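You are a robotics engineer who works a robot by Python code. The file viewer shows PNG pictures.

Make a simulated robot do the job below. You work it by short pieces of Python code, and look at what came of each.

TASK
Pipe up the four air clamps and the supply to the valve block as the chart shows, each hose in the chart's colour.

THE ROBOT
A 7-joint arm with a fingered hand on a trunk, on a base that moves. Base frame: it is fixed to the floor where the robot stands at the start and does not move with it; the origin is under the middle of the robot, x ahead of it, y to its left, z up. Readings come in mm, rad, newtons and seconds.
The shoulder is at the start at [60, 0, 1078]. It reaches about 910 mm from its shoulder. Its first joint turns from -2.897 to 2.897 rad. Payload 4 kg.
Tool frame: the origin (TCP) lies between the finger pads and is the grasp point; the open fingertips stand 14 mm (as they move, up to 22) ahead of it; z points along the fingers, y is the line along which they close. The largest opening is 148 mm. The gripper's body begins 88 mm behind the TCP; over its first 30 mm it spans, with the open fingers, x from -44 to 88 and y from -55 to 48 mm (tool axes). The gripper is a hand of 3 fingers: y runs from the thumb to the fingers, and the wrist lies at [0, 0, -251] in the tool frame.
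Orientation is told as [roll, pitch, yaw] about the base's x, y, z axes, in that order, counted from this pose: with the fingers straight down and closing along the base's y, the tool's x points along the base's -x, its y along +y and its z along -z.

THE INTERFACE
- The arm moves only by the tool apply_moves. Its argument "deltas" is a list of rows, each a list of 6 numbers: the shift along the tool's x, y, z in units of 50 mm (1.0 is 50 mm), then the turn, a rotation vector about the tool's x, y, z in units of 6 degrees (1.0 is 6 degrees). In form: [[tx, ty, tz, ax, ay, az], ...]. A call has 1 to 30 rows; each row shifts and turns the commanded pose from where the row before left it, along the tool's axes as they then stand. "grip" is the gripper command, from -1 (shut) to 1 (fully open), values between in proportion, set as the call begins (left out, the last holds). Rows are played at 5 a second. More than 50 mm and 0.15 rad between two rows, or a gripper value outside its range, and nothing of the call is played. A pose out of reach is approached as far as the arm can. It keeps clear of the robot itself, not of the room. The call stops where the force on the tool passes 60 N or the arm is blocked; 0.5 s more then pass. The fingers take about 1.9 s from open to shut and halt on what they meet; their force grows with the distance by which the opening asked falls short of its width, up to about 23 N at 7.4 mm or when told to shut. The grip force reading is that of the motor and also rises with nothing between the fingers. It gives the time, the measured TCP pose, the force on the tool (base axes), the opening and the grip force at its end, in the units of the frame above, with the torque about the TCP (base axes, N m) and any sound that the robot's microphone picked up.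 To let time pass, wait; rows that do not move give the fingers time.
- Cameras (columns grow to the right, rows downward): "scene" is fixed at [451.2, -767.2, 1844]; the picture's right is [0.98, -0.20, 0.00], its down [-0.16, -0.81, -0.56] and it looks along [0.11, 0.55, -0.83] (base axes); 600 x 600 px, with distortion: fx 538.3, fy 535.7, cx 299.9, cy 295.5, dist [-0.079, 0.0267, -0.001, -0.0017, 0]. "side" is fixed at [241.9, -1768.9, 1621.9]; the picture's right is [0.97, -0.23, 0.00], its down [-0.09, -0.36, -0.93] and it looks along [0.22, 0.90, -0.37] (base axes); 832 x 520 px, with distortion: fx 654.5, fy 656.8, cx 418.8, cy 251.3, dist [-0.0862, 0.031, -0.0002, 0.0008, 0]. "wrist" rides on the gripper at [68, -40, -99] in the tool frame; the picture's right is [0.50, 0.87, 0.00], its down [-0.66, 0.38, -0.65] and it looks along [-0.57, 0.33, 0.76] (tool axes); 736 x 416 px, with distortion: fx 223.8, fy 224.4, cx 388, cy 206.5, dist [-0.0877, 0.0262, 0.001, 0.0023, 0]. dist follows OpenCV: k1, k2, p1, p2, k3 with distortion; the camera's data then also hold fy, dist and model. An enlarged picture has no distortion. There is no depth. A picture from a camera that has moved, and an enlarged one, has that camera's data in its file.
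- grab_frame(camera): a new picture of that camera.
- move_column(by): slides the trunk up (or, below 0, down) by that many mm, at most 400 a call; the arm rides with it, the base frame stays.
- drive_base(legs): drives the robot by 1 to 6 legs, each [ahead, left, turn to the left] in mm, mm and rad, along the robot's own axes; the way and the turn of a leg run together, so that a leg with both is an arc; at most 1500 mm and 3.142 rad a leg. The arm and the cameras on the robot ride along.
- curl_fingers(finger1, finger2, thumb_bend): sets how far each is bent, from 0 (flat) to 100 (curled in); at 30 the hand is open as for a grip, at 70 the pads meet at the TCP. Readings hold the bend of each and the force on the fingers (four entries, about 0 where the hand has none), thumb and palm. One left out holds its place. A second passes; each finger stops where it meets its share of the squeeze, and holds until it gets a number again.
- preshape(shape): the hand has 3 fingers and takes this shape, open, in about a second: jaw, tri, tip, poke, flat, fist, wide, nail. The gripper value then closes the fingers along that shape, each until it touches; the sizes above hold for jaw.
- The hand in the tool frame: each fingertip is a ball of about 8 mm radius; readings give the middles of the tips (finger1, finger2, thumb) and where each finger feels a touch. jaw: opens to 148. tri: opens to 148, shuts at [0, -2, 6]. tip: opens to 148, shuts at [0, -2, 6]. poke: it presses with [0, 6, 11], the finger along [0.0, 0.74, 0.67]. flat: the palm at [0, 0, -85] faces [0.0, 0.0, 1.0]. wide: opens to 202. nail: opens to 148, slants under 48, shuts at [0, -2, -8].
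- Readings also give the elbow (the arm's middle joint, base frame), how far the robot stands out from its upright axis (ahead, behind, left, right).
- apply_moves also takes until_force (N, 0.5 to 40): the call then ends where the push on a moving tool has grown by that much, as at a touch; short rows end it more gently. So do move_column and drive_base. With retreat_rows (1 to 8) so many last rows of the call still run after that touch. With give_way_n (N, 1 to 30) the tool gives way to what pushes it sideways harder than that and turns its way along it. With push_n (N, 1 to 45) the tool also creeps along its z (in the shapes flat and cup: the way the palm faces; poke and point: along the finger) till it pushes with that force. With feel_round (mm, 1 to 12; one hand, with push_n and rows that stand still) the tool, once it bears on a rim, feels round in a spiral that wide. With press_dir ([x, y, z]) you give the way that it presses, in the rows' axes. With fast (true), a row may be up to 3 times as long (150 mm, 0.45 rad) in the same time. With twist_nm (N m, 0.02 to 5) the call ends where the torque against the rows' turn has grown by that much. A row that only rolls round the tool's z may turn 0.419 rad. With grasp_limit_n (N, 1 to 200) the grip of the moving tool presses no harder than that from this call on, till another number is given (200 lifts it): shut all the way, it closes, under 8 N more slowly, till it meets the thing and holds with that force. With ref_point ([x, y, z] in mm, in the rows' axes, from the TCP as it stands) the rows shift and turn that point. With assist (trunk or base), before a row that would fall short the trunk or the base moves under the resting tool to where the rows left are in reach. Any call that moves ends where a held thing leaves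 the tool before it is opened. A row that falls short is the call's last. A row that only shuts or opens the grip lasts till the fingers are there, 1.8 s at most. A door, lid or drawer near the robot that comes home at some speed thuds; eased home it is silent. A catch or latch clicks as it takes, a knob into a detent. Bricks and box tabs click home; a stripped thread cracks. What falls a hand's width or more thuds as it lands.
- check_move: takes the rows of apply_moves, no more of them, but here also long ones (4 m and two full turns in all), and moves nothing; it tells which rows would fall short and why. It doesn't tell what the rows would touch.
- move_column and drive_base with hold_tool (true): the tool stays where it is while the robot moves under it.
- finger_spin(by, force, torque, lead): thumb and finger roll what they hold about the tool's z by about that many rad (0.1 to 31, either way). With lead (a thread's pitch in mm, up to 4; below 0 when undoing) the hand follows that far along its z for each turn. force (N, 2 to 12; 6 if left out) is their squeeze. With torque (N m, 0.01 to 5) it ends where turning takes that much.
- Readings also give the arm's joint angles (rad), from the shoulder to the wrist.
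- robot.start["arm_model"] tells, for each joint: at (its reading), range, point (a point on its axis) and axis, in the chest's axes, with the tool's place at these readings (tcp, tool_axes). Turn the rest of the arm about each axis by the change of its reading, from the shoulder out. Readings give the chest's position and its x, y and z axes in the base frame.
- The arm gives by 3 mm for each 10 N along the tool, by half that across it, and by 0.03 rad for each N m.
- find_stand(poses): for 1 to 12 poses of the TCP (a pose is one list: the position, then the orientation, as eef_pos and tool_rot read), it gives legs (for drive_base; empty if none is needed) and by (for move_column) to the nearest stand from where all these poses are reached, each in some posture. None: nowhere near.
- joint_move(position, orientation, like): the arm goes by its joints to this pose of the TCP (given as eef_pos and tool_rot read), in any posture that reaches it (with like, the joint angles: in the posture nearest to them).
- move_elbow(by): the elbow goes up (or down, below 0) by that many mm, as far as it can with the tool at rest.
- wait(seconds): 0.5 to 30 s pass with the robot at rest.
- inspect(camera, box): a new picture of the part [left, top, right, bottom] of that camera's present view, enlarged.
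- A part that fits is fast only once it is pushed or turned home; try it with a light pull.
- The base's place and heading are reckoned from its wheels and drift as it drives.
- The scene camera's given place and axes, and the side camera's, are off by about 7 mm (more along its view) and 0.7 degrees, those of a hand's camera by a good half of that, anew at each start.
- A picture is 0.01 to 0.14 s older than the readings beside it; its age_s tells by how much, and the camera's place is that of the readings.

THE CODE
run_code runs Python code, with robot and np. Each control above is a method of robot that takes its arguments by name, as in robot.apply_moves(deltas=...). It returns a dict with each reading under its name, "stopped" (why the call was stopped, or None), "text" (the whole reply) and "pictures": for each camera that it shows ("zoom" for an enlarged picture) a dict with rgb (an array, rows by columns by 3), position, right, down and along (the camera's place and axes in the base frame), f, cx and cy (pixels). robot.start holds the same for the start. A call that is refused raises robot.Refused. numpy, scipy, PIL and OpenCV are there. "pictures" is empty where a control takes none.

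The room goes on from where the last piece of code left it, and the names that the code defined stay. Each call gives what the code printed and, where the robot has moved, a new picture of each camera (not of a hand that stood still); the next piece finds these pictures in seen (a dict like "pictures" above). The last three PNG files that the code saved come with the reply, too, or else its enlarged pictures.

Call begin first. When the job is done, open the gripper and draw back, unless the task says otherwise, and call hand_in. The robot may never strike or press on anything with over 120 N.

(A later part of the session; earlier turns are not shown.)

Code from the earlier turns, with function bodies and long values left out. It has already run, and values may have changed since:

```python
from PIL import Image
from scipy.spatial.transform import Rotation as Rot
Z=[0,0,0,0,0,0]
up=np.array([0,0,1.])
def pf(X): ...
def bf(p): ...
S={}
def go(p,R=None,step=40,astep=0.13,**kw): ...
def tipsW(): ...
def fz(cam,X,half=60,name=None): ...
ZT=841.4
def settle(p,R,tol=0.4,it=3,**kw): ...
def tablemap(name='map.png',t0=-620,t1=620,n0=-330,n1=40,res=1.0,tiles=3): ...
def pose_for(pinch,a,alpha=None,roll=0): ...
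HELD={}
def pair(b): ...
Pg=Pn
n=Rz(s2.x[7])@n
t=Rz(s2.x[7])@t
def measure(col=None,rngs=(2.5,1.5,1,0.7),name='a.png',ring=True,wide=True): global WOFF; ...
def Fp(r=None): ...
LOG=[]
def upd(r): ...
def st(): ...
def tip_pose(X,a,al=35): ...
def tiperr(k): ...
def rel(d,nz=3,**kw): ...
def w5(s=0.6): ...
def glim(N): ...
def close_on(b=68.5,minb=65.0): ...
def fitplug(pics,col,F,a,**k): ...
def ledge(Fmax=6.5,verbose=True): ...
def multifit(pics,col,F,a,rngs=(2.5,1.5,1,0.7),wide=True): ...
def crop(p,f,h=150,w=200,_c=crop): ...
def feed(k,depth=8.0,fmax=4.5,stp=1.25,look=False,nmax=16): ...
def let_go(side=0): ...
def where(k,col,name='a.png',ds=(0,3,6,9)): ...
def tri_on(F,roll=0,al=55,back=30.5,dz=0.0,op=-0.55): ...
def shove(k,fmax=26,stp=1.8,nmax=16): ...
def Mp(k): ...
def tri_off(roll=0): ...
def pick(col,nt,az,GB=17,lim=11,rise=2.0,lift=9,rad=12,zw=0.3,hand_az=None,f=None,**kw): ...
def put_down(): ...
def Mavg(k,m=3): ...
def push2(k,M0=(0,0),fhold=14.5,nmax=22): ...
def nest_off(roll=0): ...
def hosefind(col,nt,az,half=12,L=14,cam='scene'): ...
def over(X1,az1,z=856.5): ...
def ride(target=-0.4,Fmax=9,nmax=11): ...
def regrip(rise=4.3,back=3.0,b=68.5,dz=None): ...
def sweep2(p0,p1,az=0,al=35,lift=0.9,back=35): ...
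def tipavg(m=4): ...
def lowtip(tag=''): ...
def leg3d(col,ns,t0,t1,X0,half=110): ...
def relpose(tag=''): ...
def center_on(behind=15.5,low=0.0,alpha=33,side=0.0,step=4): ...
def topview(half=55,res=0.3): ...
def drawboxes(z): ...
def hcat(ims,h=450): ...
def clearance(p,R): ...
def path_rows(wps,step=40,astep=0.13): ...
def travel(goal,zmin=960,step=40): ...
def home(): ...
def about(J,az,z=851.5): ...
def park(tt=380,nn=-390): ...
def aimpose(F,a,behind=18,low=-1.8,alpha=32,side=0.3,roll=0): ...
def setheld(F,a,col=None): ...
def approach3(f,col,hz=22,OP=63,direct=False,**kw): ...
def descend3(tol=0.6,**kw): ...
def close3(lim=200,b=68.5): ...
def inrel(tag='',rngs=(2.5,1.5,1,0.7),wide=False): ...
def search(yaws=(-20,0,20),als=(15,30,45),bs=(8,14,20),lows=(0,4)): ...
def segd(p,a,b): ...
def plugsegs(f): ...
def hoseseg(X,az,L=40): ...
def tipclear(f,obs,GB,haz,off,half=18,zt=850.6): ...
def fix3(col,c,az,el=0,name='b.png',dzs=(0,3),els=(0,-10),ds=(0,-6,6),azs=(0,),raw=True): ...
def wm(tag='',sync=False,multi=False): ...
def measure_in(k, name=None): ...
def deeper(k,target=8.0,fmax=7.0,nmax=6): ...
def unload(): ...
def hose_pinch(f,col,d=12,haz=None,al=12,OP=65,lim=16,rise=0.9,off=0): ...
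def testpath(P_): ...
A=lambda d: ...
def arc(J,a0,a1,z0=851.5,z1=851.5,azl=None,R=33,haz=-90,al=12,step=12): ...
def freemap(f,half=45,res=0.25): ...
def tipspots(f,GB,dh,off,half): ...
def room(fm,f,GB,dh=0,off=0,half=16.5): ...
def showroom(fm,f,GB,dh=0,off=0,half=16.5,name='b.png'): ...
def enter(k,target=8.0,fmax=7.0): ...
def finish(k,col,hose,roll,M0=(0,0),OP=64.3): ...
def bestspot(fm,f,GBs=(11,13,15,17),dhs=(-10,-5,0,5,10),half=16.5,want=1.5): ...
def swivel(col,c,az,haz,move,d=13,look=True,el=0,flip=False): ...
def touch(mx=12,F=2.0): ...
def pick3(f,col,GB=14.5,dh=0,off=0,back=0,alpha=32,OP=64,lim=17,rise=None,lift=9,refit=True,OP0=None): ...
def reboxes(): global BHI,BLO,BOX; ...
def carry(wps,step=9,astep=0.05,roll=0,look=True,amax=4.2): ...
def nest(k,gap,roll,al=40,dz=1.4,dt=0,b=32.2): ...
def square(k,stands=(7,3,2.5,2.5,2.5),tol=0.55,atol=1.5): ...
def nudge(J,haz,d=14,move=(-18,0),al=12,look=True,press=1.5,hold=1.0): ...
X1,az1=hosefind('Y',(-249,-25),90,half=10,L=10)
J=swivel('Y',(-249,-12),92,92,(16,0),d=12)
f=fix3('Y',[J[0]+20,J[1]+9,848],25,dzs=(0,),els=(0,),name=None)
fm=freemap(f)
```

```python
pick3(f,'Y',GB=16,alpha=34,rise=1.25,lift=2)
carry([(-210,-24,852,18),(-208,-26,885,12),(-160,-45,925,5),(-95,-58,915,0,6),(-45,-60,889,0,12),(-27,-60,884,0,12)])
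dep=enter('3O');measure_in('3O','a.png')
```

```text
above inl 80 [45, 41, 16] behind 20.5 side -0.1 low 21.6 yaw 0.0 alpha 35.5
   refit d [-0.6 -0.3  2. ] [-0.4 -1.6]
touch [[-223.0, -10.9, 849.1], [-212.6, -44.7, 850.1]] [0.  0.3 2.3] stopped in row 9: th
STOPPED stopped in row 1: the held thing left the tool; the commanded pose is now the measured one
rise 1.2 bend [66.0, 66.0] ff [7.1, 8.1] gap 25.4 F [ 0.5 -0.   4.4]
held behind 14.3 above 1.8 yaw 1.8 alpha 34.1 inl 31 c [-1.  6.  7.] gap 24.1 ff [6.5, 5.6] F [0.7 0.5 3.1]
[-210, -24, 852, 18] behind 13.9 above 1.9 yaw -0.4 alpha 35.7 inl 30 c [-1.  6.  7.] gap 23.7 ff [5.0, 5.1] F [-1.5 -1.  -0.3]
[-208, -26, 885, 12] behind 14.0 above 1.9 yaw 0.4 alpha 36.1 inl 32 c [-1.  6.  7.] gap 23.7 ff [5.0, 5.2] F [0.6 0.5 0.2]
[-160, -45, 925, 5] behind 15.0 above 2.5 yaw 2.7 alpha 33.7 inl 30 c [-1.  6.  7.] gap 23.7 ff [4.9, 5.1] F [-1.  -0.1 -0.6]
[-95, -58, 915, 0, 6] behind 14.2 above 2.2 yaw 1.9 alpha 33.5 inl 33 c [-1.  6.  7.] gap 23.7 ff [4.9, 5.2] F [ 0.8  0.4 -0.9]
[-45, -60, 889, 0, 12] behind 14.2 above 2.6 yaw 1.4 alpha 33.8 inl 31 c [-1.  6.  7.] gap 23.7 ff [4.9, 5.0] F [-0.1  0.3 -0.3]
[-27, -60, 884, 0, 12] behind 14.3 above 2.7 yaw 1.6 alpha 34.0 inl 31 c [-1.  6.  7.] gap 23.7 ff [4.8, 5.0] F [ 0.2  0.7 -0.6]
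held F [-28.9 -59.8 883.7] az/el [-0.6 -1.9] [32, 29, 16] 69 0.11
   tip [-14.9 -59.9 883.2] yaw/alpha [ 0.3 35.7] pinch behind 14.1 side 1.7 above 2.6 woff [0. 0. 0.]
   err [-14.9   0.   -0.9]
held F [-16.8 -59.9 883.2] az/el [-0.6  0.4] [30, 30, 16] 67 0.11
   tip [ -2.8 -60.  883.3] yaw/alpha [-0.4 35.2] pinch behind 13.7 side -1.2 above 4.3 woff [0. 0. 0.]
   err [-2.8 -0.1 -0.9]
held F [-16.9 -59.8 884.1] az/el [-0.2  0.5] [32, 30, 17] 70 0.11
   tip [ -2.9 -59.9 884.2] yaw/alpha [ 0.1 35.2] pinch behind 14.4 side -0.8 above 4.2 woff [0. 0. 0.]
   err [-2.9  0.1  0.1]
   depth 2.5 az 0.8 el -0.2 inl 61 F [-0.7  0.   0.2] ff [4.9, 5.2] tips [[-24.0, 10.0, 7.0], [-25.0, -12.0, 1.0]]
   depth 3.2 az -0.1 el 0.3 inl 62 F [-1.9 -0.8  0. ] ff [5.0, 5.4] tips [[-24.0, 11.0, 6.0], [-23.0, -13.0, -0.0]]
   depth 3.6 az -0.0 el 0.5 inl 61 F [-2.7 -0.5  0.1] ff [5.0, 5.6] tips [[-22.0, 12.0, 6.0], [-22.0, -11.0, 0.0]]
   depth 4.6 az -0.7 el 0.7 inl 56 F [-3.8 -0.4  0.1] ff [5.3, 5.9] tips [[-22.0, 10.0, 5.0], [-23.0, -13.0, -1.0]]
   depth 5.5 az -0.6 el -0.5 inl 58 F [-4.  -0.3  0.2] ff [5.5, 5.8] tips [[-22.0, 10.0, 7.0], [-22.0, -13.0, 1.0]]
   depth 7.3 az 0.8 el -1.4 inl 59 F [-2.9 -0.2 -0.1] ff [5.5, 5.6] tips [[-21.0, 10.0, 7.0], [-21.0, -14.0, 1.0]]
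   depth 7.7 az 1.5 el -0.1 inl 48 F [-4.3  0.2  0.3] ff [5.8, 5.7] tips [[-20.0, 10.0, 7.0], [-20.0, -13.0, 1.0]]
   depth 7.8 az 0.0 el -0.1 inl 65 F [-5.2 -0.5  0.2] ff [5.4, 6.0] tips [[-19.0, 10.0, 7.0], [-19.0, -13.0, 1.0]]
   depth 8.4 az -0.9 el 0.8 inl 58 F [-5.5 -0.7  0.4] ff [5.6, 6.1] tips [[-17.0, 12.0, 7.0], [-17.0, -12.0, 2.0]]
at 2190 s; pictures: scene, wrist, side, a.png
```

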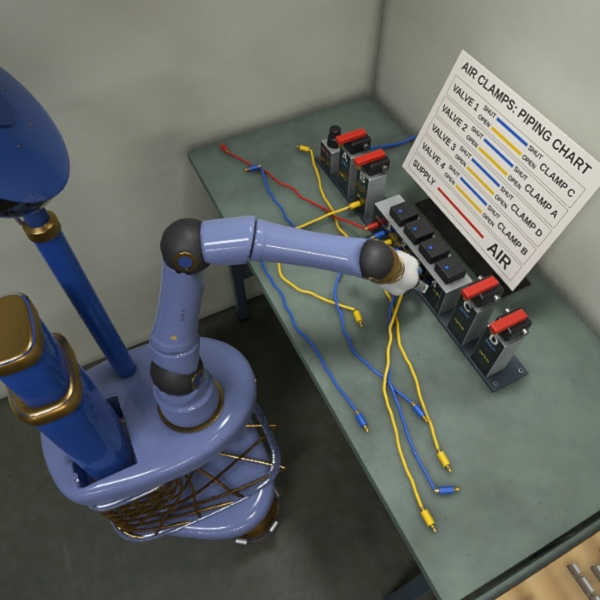

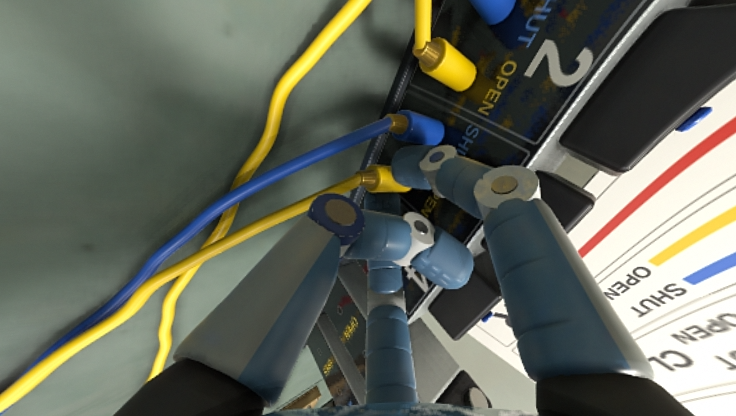

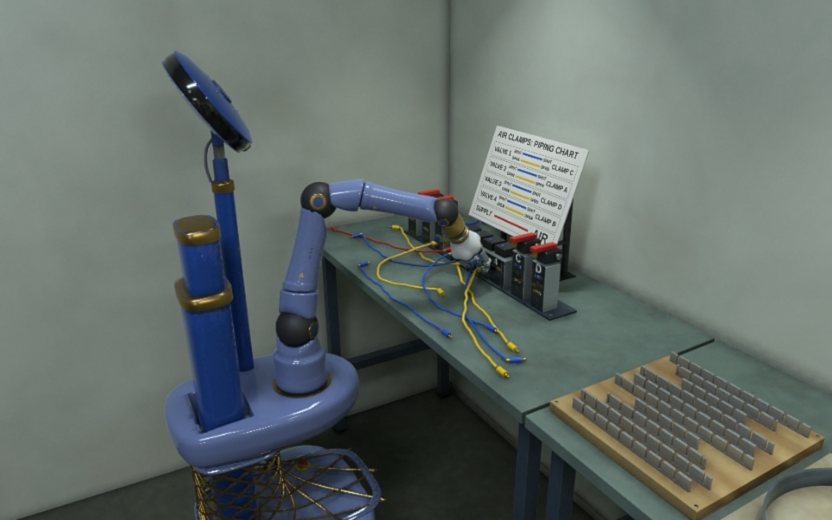

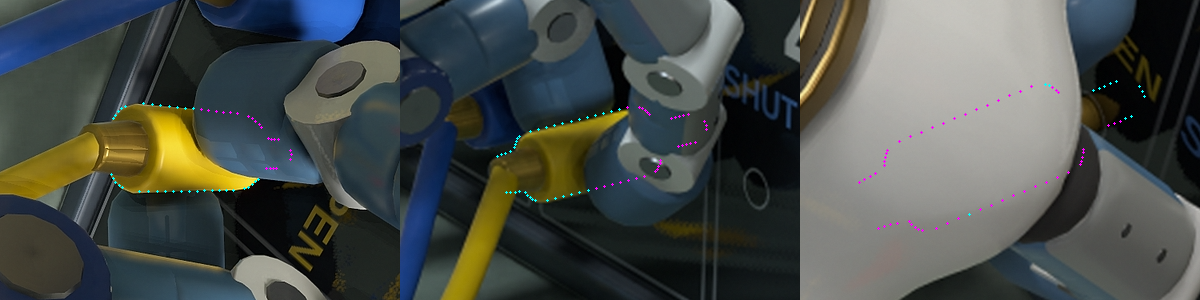

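```python
finish('3O','Y','Y4',12);reboxes()
```

```text
unloaded [-1.1 -0.7  0.5]
   depth 8.1 az 0.1 el 1.9 inl 54 F [ 0.1  0.  -0.2] ff [0.0, 0.1] tips [[-14.0, 15.0, 10.0], [-13.0, -18.0, 3.0]]
nest tips [[-38.3, 7.6, 1.8], [-37.9, -9.3, -1.5]] F [ 2.2 -2.1  1.3] ff [5.4, 6.3]
   depth 8.7 az -2.4 el 3.5 inl 48 F [ 2.2 -2.1  1.3] ff [5.4, 6.3] tips [[-38.0, 8.0, 2.0], [-38.0, -9.0, -1.0]]
  x 1.8 F [ 0.2 -2.   0.9] Merr [53. -2.] tips [[-37.2, 9.6, 4.0], [-37.1, -6.9, -0.7]] ff [4.5, 7.0]
  x 3.6 F [-1.8 -1.8  0.8] Merr [94. 53.] tips [[-37.1, 9.0, 1.3], [-37.7, -8.9, -2.3]] ff [5.1, 7.5]
  x 5.4 F [-4.6 -2.1  1.2] Merr [92. 63.] tips [[-37.5, 8.1, 1.4], [-37.7, -9.2, -2.7]] ff [5.9, 8.4]
  x 7.2 F [-8.3 -0.4 -0.4] Merr [83. 82.] tips [[-33.6, 8.8, 3.5], [-32.9, -8.3, -0.6]] ff [8.4, 8.0]
  x 9.0 F [-4.9 -1.2 -0.2] Merr [26. 34.] tips [[-31.4, 10.4, 4.2], [-31.5, -9.0, 0.6]] ff [7.2, 10.3]
  !! heard snap at 2205.5
  x 10.8 F [-7.1 -0.   0.4] Merr [ 9. 46.] tips [[-30.4, 8.3, 2.6], [-30.7, -10.5, -0.2]] ff [10.9, 9.2]
True
3O F [ -0.7 -60.1 884.4] az/el [-1.6  3.9] [57, 53] 79 0.22
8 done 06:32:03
at 2214 s; pictures: scene, wrist, side, a.png, map.png
```

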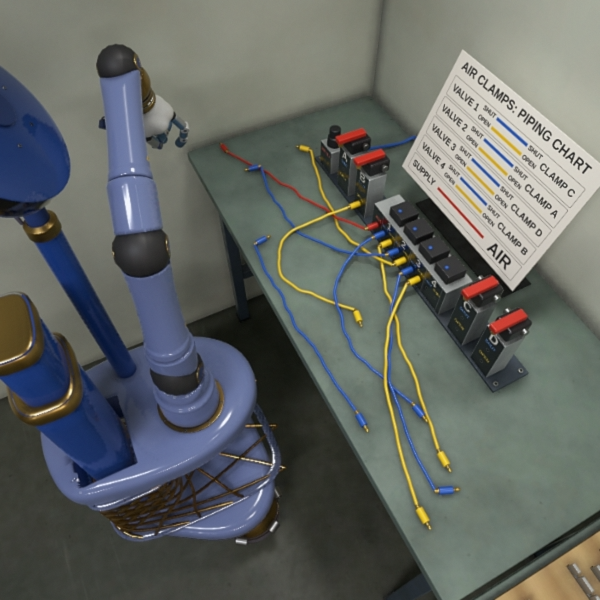

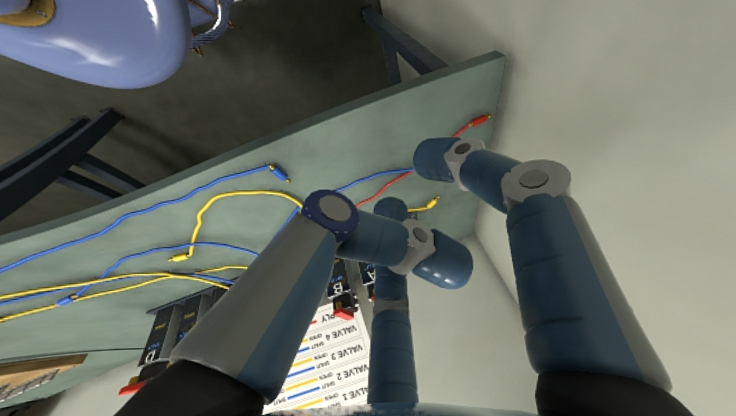

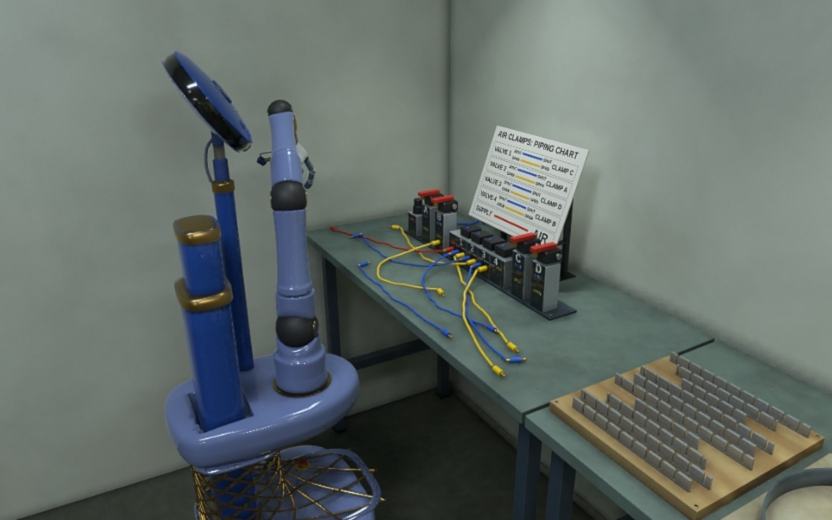

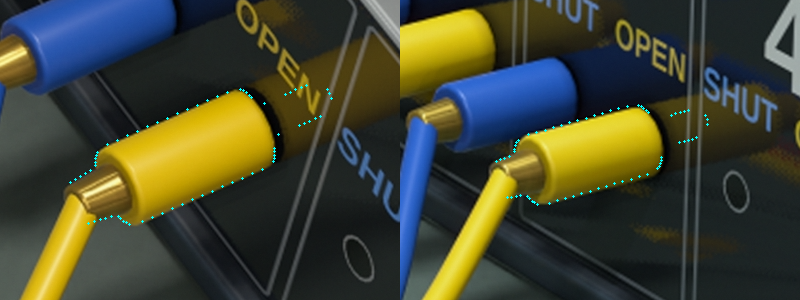

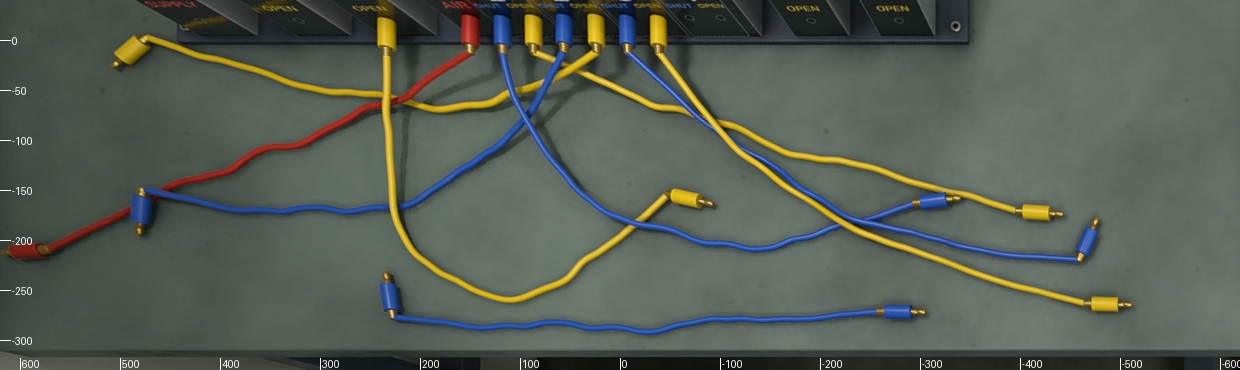

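```python
def push2(k,M0=(0,0),fhold=14.5,nmax=22):
    nl=len(LOG);x=0;after=0
    for i in range(nmax):
        Fv=Fp();M=Mavg(k,2 if Fv[0]<-6 else 1)[1:]-M0;lat=np.clip(np.array([-M[1],M[0]])/110,-0.7,0.7)*(Fv[0]<-4)
        stp=np.clip((fhold+Fv[0])/2.0,-0.5,1.8)
        rel(n*stp+lat[0]*t+lat[1]*up,nz=3);x+=stp;T=pf(tipsW()[:2])-pf(Pg[k])
        print('  x %.1f F'%x,Fp().round(1),'Merr',M.round(0),'tips',T.round(0).tolist(),'ff',S['r']['finger forces'][:2])
        if len(LOG)>nl:
            after+=1
            if Fp()[0]<-12 or after>2: return True
        if T[:,0].max()>-24: break
    return len(LOG)>nl
for al in (34,38,41): print(al,np.round(clearance(*pose_for(Pg['BS']-18*n+3*up,n,al,-8)),1))
f=fix3('B',[-256,230,848],5,dzs=(0,),els=(0,),name=None);fm=freemap(f);kw,rm=bestspot(fm,f,GBs=(17,));assert rm>0
pick3(f,'B',alpha=39,rise=1.0,lift=8,**kw)
carry([(-240,232,905,3),(-190,225,960,0),(-100,208,955,0,-4),(-50,205,930,0,-8),(-27,205,924,0,-8)])
dep=enter('BS');measure_in('BS','a.png')
```

```text
34 [10.  -0.7]
38 [16.  -0.2]
41 [20.3  1. ]
fix3 F [-245.4  230.3  846.8] az/el [8.9 0.8] [66, 58] 106 0.08
   centre [-258.3  228.3  846.6]
spot GB 17 dh 0 off 0 room [15.5, 6.2] axis z 846.5
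   above inl 130 [53, 56, 33] behind 19.6 side -3.8 low 21.4 yaw 0.2 alpha 39.5
   refit d [-1.1 -2.3  2.8] [ 0.3 -0.3]
touch [[-266.8, 246.5, 851.1], [-259.6, 214.4, 851.2]] [-0.3 -0.1  1.4] stopped in row 10: t
rise 1.0 bend [67.0, 66.0] ff [8.4, 8.5] gap 23.8 F [0.5 0.4 3.5]
held behind 14.8 above 2.0 yaw -1.9 alpha 43.9 inl 26 c [-0.  5.  7.] gap 25.6 ff [6.2, 6.8] F [ 0.2 -0.2 -1.1]
[-240, 232, 905, 3] behind 16.5 above 2.5 yaw 1.1 alpha 43.6 inl 21 c [-1.  5.  7.] gap 24.5 ff [6.2, 6.5] F [ 0.2 -0.4  0.3]
[-190, 225, 960, 0] behind 16.7 above 2.1 yaw 0.9 alpha 41.5 inl 26 c [-1.  5.  6.] gap 25.1 ff [6.2, 6.6] F [0.3 0.3 0.5]
[-100, 208, 955, 0, -4] behind 15.3 above 1.3 yaw -0.2 alpha 42.9 inl 23 c [-0.  5.  7.] gap 22.8 ff [6.2, 6.5] F [ 0.8 -1.   0. ]
[-50, 205, 930, 0, -8] behind 15.3 above 1.2 yaw 2.7 alpha 41.4 inl 22 c [-0.  5.  7.] gap 22.8 ff [6.2, 6.5] F [-0.2 -0.4  0.5]
[-27, 205, 924, 0, -8] behind 16.5 above 1.6 yaw 3.2 alpha 40.4 inl 17 c [-0.  5.  7.] gap 22.8 ff [6.2, 6.5] F [0.5 0.4 0. ]
held F [-26.5 204.5 921.4] az/el [-0.8  0.9] [29, 36, 31] 84 0.14
   tip [-12.5 204.3 921.6] yaw/alpha [ 1.8 40.8] pinch behind 16.6 side -0.4 above 1.3 woff [-0.1 -0.1 -0.5]
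   err [-12.5  -1.1  -2.1]
held F [-17.4 205.3 923.7] az/el [-1.2  0.6] [29, 37, 28] 77 0.12
   tip [ -3.4 205.  923.8] yaw/alpha [ 1.5 41.1] pinch behind 15.8 side -0.7 above 1.8 woff [ 0.1 -0.3  0.1]
   err [-3.4 -0.5  0.1]
   depth 2.6 az -2.8 el -0.1 inl 75 F [-0.1 -0.2 -0.4] ff [6.3, 6.4] tips [[-27.0, 13.0, 2.0], [-29.0, -10.0, 4.0]]
   depth 3.3 az -1.7 el -1.1 inl 75 F [-1.3  0.2 -0.7] ff [6.4, 6.5] tips [[-26.0, 13.0, 3.0], [-29.0, -11.0, 5.0]]
   depth 3.7 az -0.7 el -0.7 inl 70 F [-2.2  0.6 -0.1] ff [6.8, 6.5] tips [[-24.0, 13.0, 2.0], [-27.0, -11.0, 6.0]]
   depth 4.3 az 0.9 el 0.9 inl 81 F [-3.1  0.7  0.3] ff [7.2, 6.8] tips [[-24.0, 11.0, 2.0], [-26.0, -12.0, 4.0]]
   depth 4.9 az 0.3 el 1.3 inl 75 F [-4.   0.5  0.2] ff [7.2, 7.0] tips [[-24.0, 11.0, 1.0], [-25.0, -13.0, 3.0]]
   depth 5.2 az -0.3 el -0.1 inl 81 F [-4.6  0.2  0.2] ff [7.1, 7.0] tips [[-24.0, 12.0, 2.0], [-25.0, -12.0, 3.0]]
   depth 8.0 az 0.2 el -0.1 inl 69 F [-4.4  0.8  0.5] ff [7.4, 7.1] tips [[-21.0, 11.0, 2.0], [-22.0, -12.0, 4.0]]
   depth 8.0 az 0.2 el -0.2 inl 54 F [-4.4  0.8  0.5] ff [7.4, 7.1] tips [[-21.0, 11.0, 2.0], [-22.0, -12.0, 4.0]]
at 2247 s; pictures: scene, wrist, side, b.png, a.png
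```

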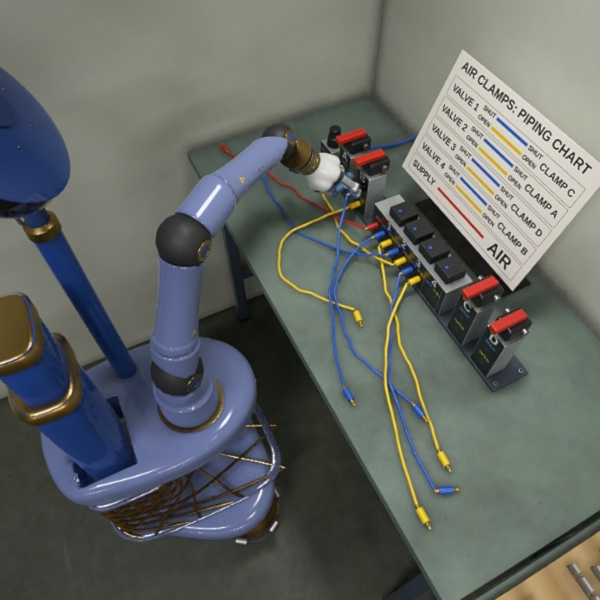

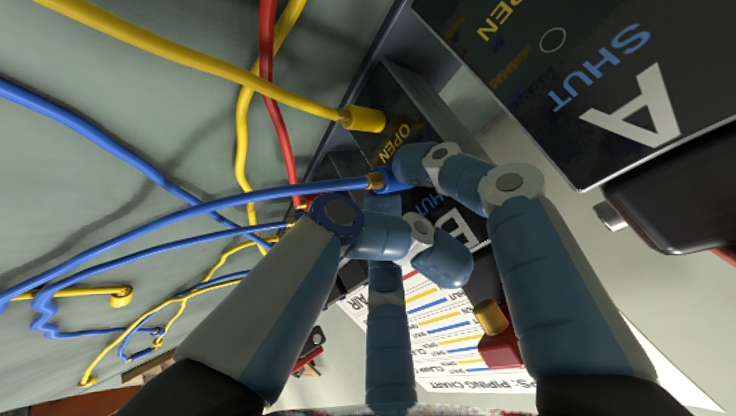

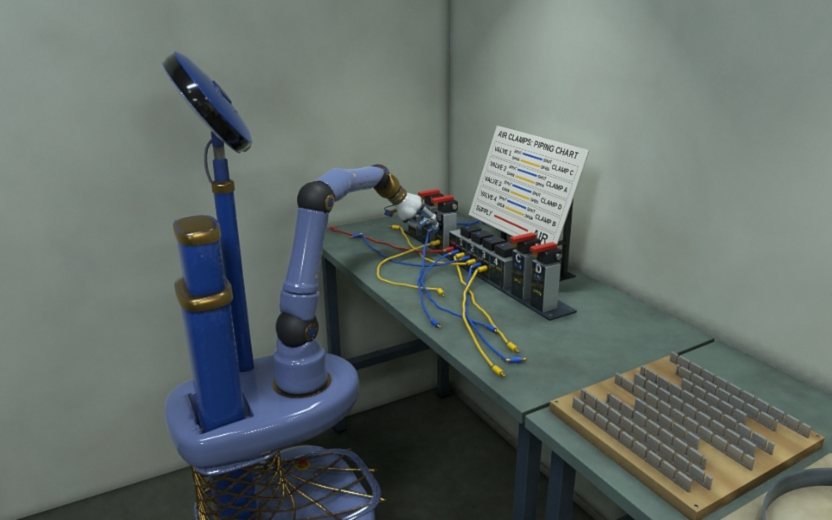

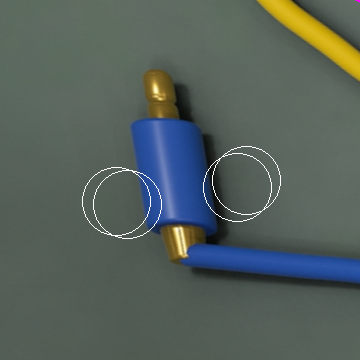

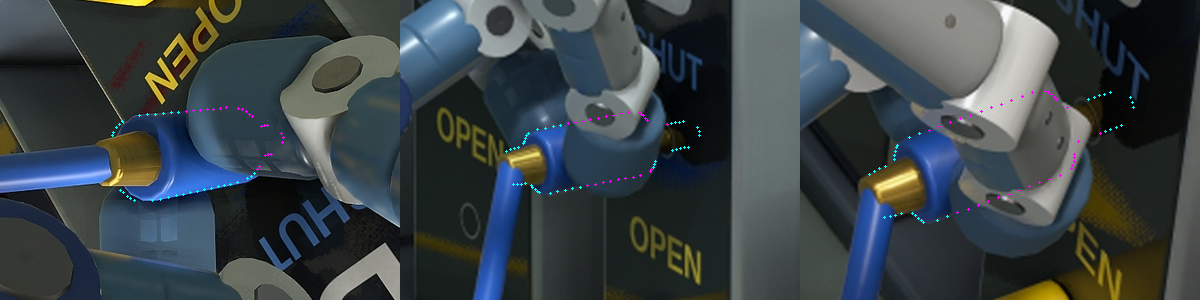

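```python
finish('BS','B','B4',-8);reboxes()
```

```text
unloaded [-0.7  1.1 -0. ]
   depth 8.0 az 2.0 el 0.3 inl 89 F [-0.2  0.3 -0. ] ff [0.0, 0.0] tips [[-16.0, 16.0, 4.0], [-19.0, -17.0, 10.0]]
nest tips [[-37.6, 10.0, 0.2], [-36.5, -9.8, 2.3]] F [-1.7  0.2  0.4] ff [8.3, 8.1]
   depth 8.0 az -0.6 el 2.7 inl 51 F [-1.7  0.2  0.4] ff [8.3, 8.1] tips [[-38.0, 10.0, 0.0], [-37.0, -10.0, 2.0]]
  x 1.8 F [-3.6  0.4  1.1] Merr [15.  6.] tips [[-37.0, 11.0, 0.0], [-37.0, -10.0, 2.0]] ff [8.8, 8.9]
  x 3.6 F [-4.8 -0.1  1.3] Merr [ 15. -33.] tips [[-37.0, 11.0, 1.0], [-38.0, -10.0, 3.0]] ff [9.0, 9.9]
  x 5.4 F [-6.7  0.1  1. ] Merr [65. 12.] tips [[-36.0, 10.0, 1.0], [-36.0, -10.0, 3.0]] ff [9.5, 10.0]
  x 7.2 F [-7.6 -0.3  0.8] Merr [ 55. -25.] tips [[-36.0, 10.0, 3.0], [-36.0, -9.0, 4.0]] ff [10.0, 11.2]
  x 9.0 F [-9.9 -0.2  1.2] Merr [24. 19.] tips [[-34.0, 12.0, 2.0], [-33.0, -8.0, 5.0]] ff [11.0, 12.4]
  x 10.8 F [-13.7  -1.3   1.7] Merr [58. 22.] tips [[-33.0, 11.0, 2.0], [-34.0, -9.0, 4.0]] ff [12.3, 13.3]
  x 11.2 F [-13.1  -0.7   1.1] Merr [58. 59.] tips [[-34.0, 11.0, 3.0], [-36.0, -9.0, 6.0]] ff [12.3, 12.7]
  x 11.9 F [-11.9   0.1  -0. ] Merr [27. 45.] tips [[-34.0, 9.0, 2.0], [-36.0, -10.0, 6.0]] ff [12.7, 11.5]
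  !! heard snap at 2266.7
  x 13.2 F [-9.2  0.1 -0.1] Merr [-13.  -1.] tips [[-28.0, 10.0, 4.0], [-30.0, -9.0, 6.0]] ff [11.9, 10.8]
  x 15.0 F [-11.3   0.6   1. ] Merr [-20.  23.] tips [[-29.0, 9.0, 4.0], [-30.0, -9.0, 5.0]] ff [12.8, 11.1]
  x 16.6 F [-12.    1.    1.5] Merr [36. 42.] tips [[-28.0, 10.0, 4.0], [-28.0, -9.0, 6.0]] ff [11.9, 12.0]
True
BS F [  0.7 204.9 924.1] az/el [-0.3  1.4] [50, 48] 94 0.07
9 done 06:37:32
at 2277 s; pictures: scene, wrist, side, a.png, map.png
```

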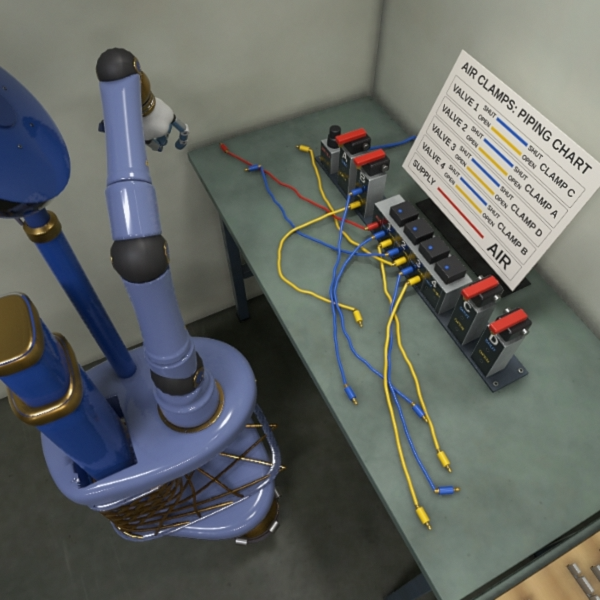

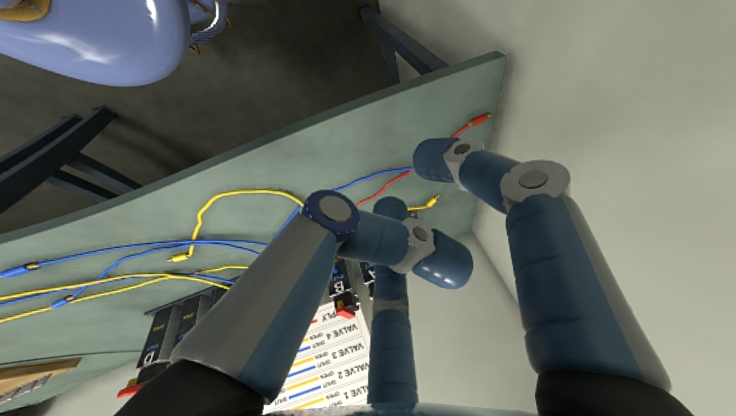

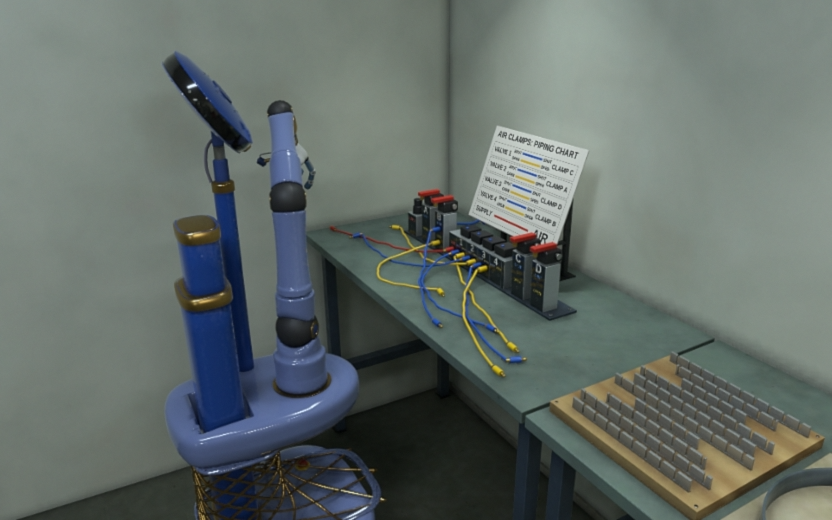

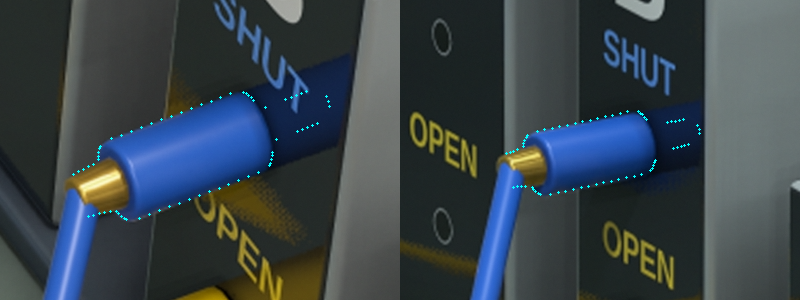

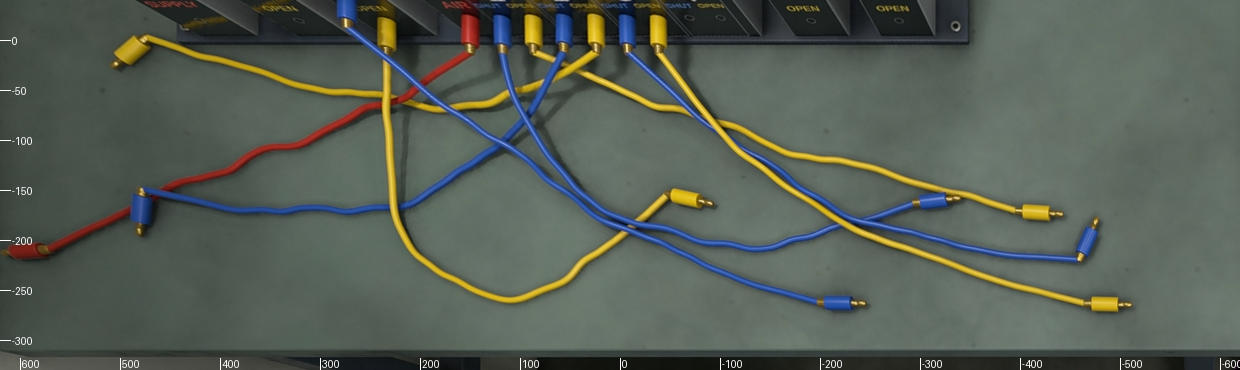

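```python
tablemap()
```

```text
at 2277 s; pictures: map.png
```

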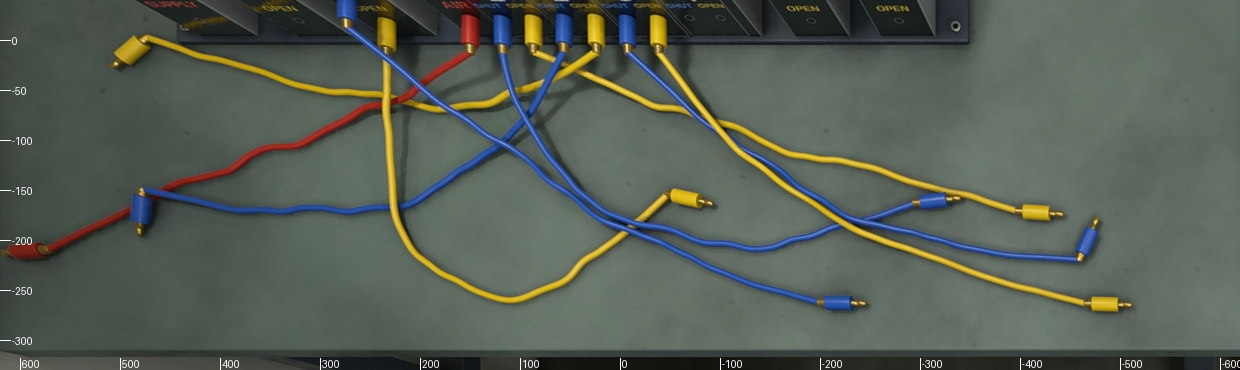

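```python
J=swivel('Y',(-158,-65),-102,-48,move=np.array([22,14]),d=12);print(J);park();tablemap()
```

```text
fix3 F [-161.7  -81.3  847.3] az/el [-101.8   -1.2] [65, 50] 103 0.11
   centre [-159.1  -68.6  847.6]
hose at [-168.3  -32.5  844.2] az -47.0 9 res 0.04
down [[-159.5, -36.3, 851.2], [-171.4, -45.5, 850.5]] [0.6 0.  1.8] stopped in row 15: t
   end F [-0.5  0.2  0.7]
[-132.6872406   -33.13070395]
at 2300 s; pictures: scene, wrist, side, a.png, map.png
```

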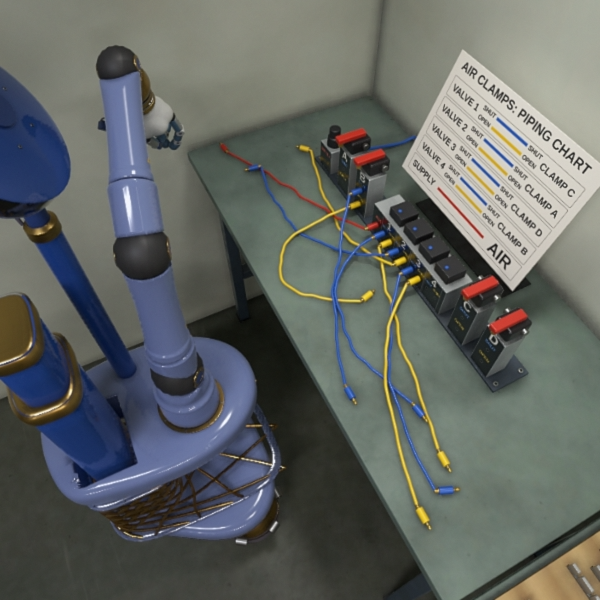

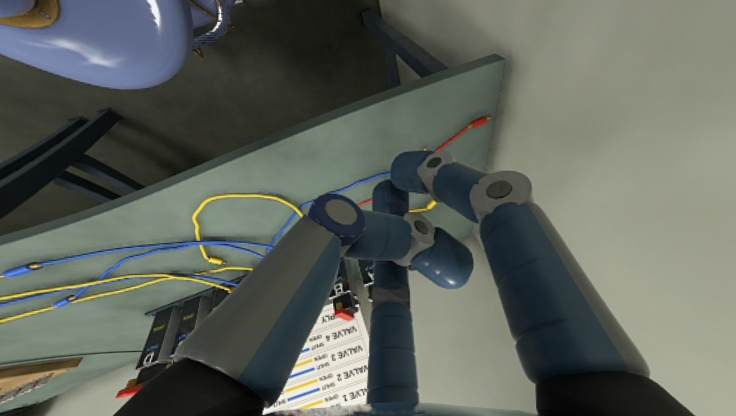

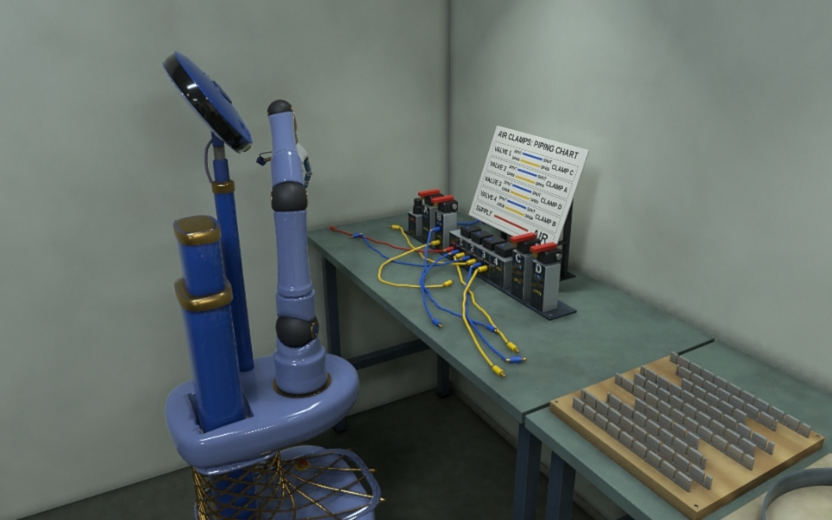

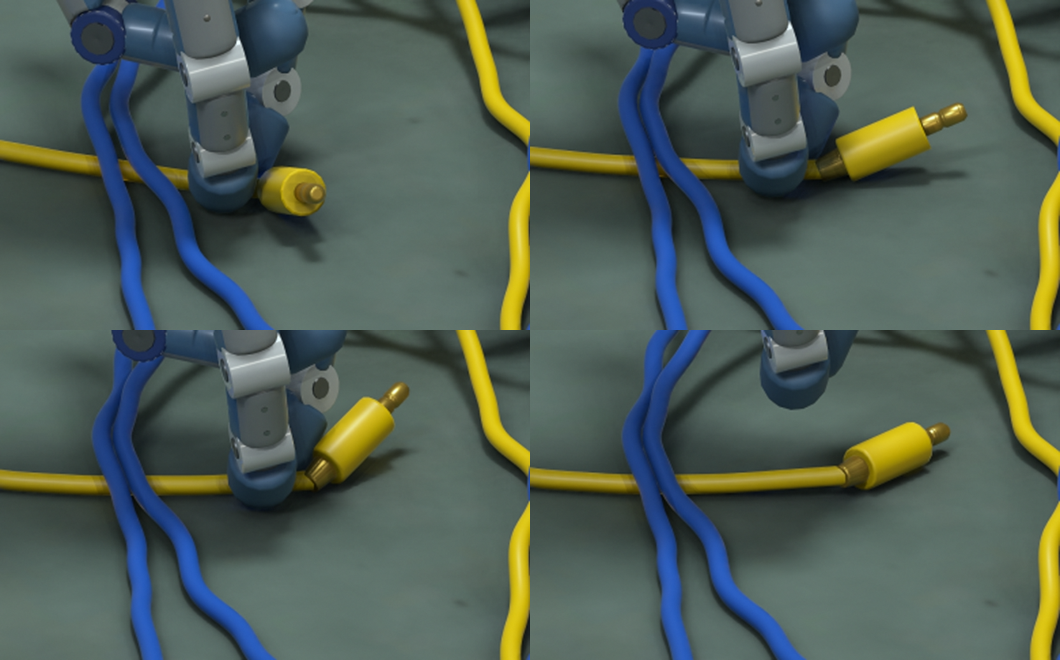

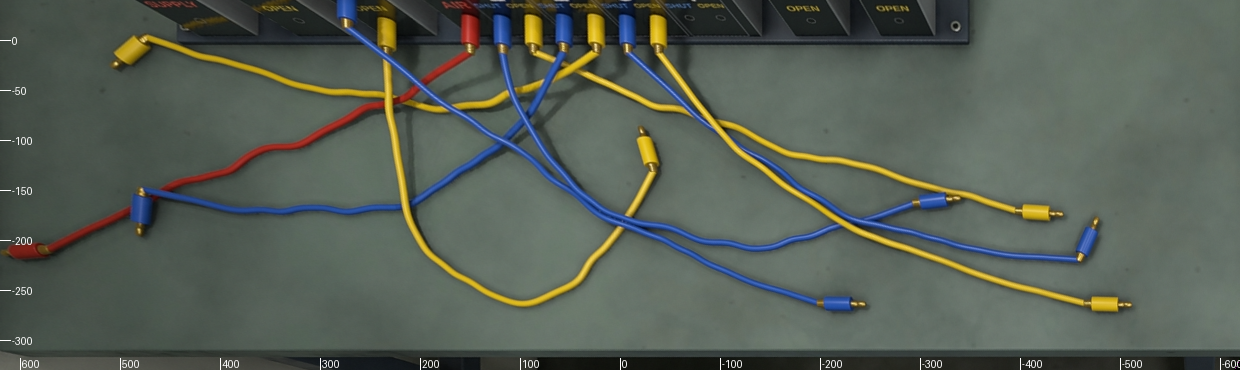

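```python
f=fix3('Y',[-110,-27,848],14,dzs=(0,),els=(0,),name=None);fm=freemap(f);kw,rm=bestspot(fm,f,GBs=(15,17));print(kw,rm)
for k in Pg: print(k,pf(Pg[k]).round(1),end='; ')
```

```text
fix3 F [-100.6  -26.3  847.6] az/el [16.2  0.5] [67, 60] 117 0.1
   centre [-113.1  -29.9  847.5]
spot GB 15 dh 0 off 0 room [9.7, 19.4] axis z 847.5
{'GB': 15, 'dh': 0, 'off': 0} 9.7
SUP [ -0.  385.7 878.6]; AS [ -0.  290.7 924. ]; AO [  0.  290.7 878.8]; BS [ -0.  205.5 923.8]; BO [ -0.  205.5 878.9]; AIR [ -0.  120.1 883.9]; 1S [  0.   90.1 884.1]; 1O [ -0.   60.1 884.1]; 2S [ -0.   30.  884.1]; 2O [  0.    0.  884.1]; 3S [ -0.  -30.1 884.2]; 3O [ -0.  -60.  884.1]; 4S [ -0.  -89.9 884. ]; 4O [  -0.  -119.9  884. ]; CS [   0.  -204.6  923.5]; CO [  -0.  -204.6  878.7]; DS [  -0.  -289.7  923.9]; DO [  -0.  -289.7  878.9];
at 2300 s; pictures: b.png
```

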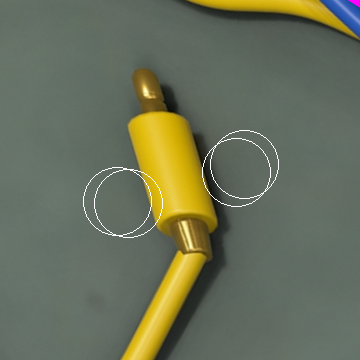

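```python
pick3(f,'Y',alpha=34,rise=1.0,**kw)
carry([(-125,-70,858,0),(-145,-110,858,-10),(-152,-142,857,-15)])
put_down();park();tablemap()
```

```text
above inl 118 [57, 59, 22] behind 14.4 side -0.0 low 23.9 yaw -0.0 alpha 34.0
   refit d [-0.   0.5  1.6] [-0.1 -0. ]
touch [[-120.2, -12.1, 850.9], [-111.1, -44.7, 850.6]] [-0.3 -0.4  1. ] stopped in row 8: th
rise 1.0 bend [67.0, 67.0] ff [7.2, 9.3] gap 24.0 F [1.  0.  2.7]
held behind 14.5 above 1.7 yaw -3.3 alpha 35.2 inl 31 c [0. 5. 6.] gap 24.1 ff [6.7, 6.7] F [0.5 0.3 0.3]
[-125, -70, 858, 0] behind 14.0 above 1.8 yaw -5.1 alpha 37.2 inl 24 c [0. 5. 6.] gap 24.1 ff [6.6, 6.7] F [ 0.5  0.2 -0.8]
[-145, -110, 858, -10] behind 13.8 above 1.6 yaw -5.0 alpha 35.4 inl 29 c [0. 5. 6.] gap 24.1 ff [6.6, 6.7] F [-0.2 -0.4 -0.4]
[-152, -142, 857, -15] behind 13.9 above 1.6 yaw -1.8 alpha 32.5 inl 26 c [0. 5. 6.] gap 24.1 ff [6.6, 6.5] F [-0.3 -0.1  0. ]
at 2328 s; pictures: scene, wrist, side, map.png
```

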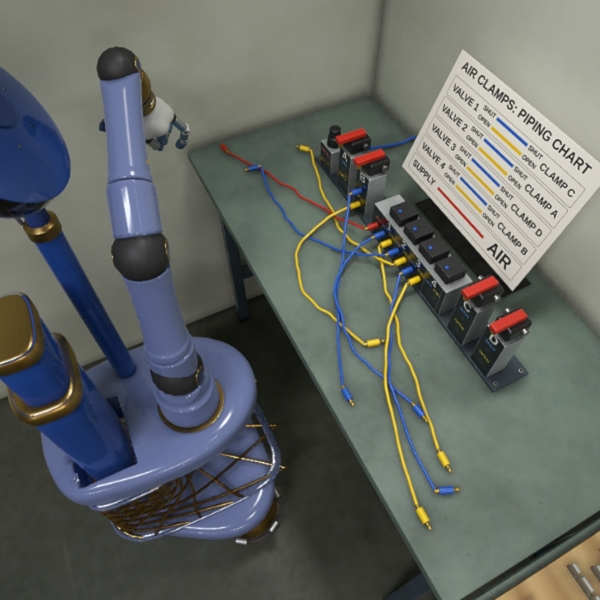

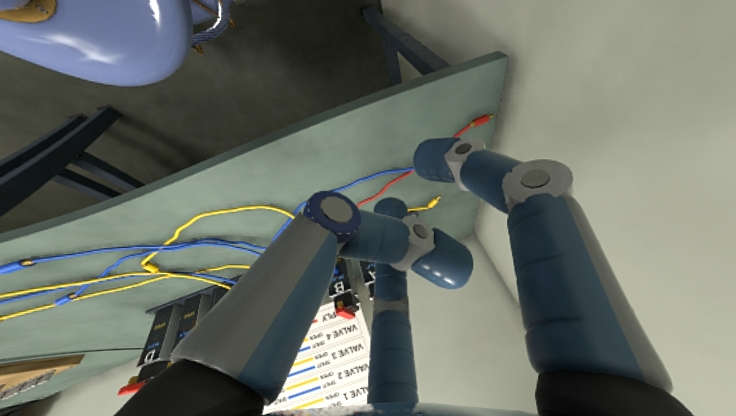

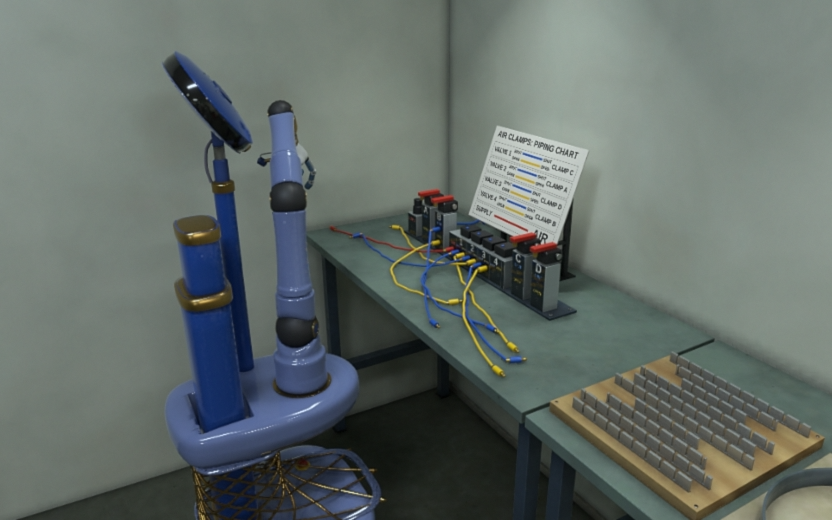

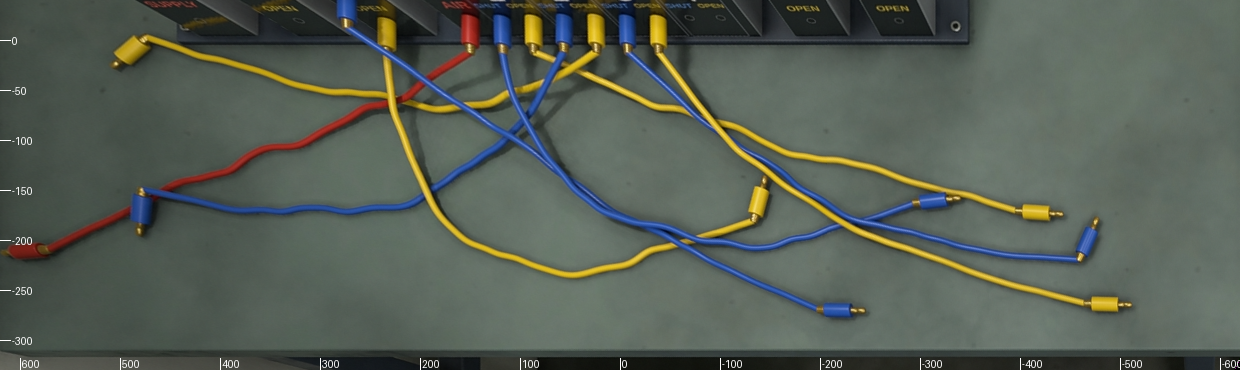

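```python
J=swivel('B',(-270,-216),-91,-117,move=np.array([12,-4]),d=12);print(J);park();tablemap()
```

```text
fix3 F [-270.8 -232.9  847.6] az/el [-91.3   0.5] [71, 57] 103 0.12
   centre [-270.5 -219.9  847.5]
hose at [-260.9 -180.1  844.2] az -114.1 9 res 0.06
down [[-255.2, -189.1, 850.7], [-268.5, -183.8, 850.3]] [0.1 0.3 2.4] stopped in row 15: t
   end F [-2.   1.4  3.4]
[-257.04293256 -202.31702375]
at 2354 s; pictures: scene, wrist, side, a.png, map.png
```

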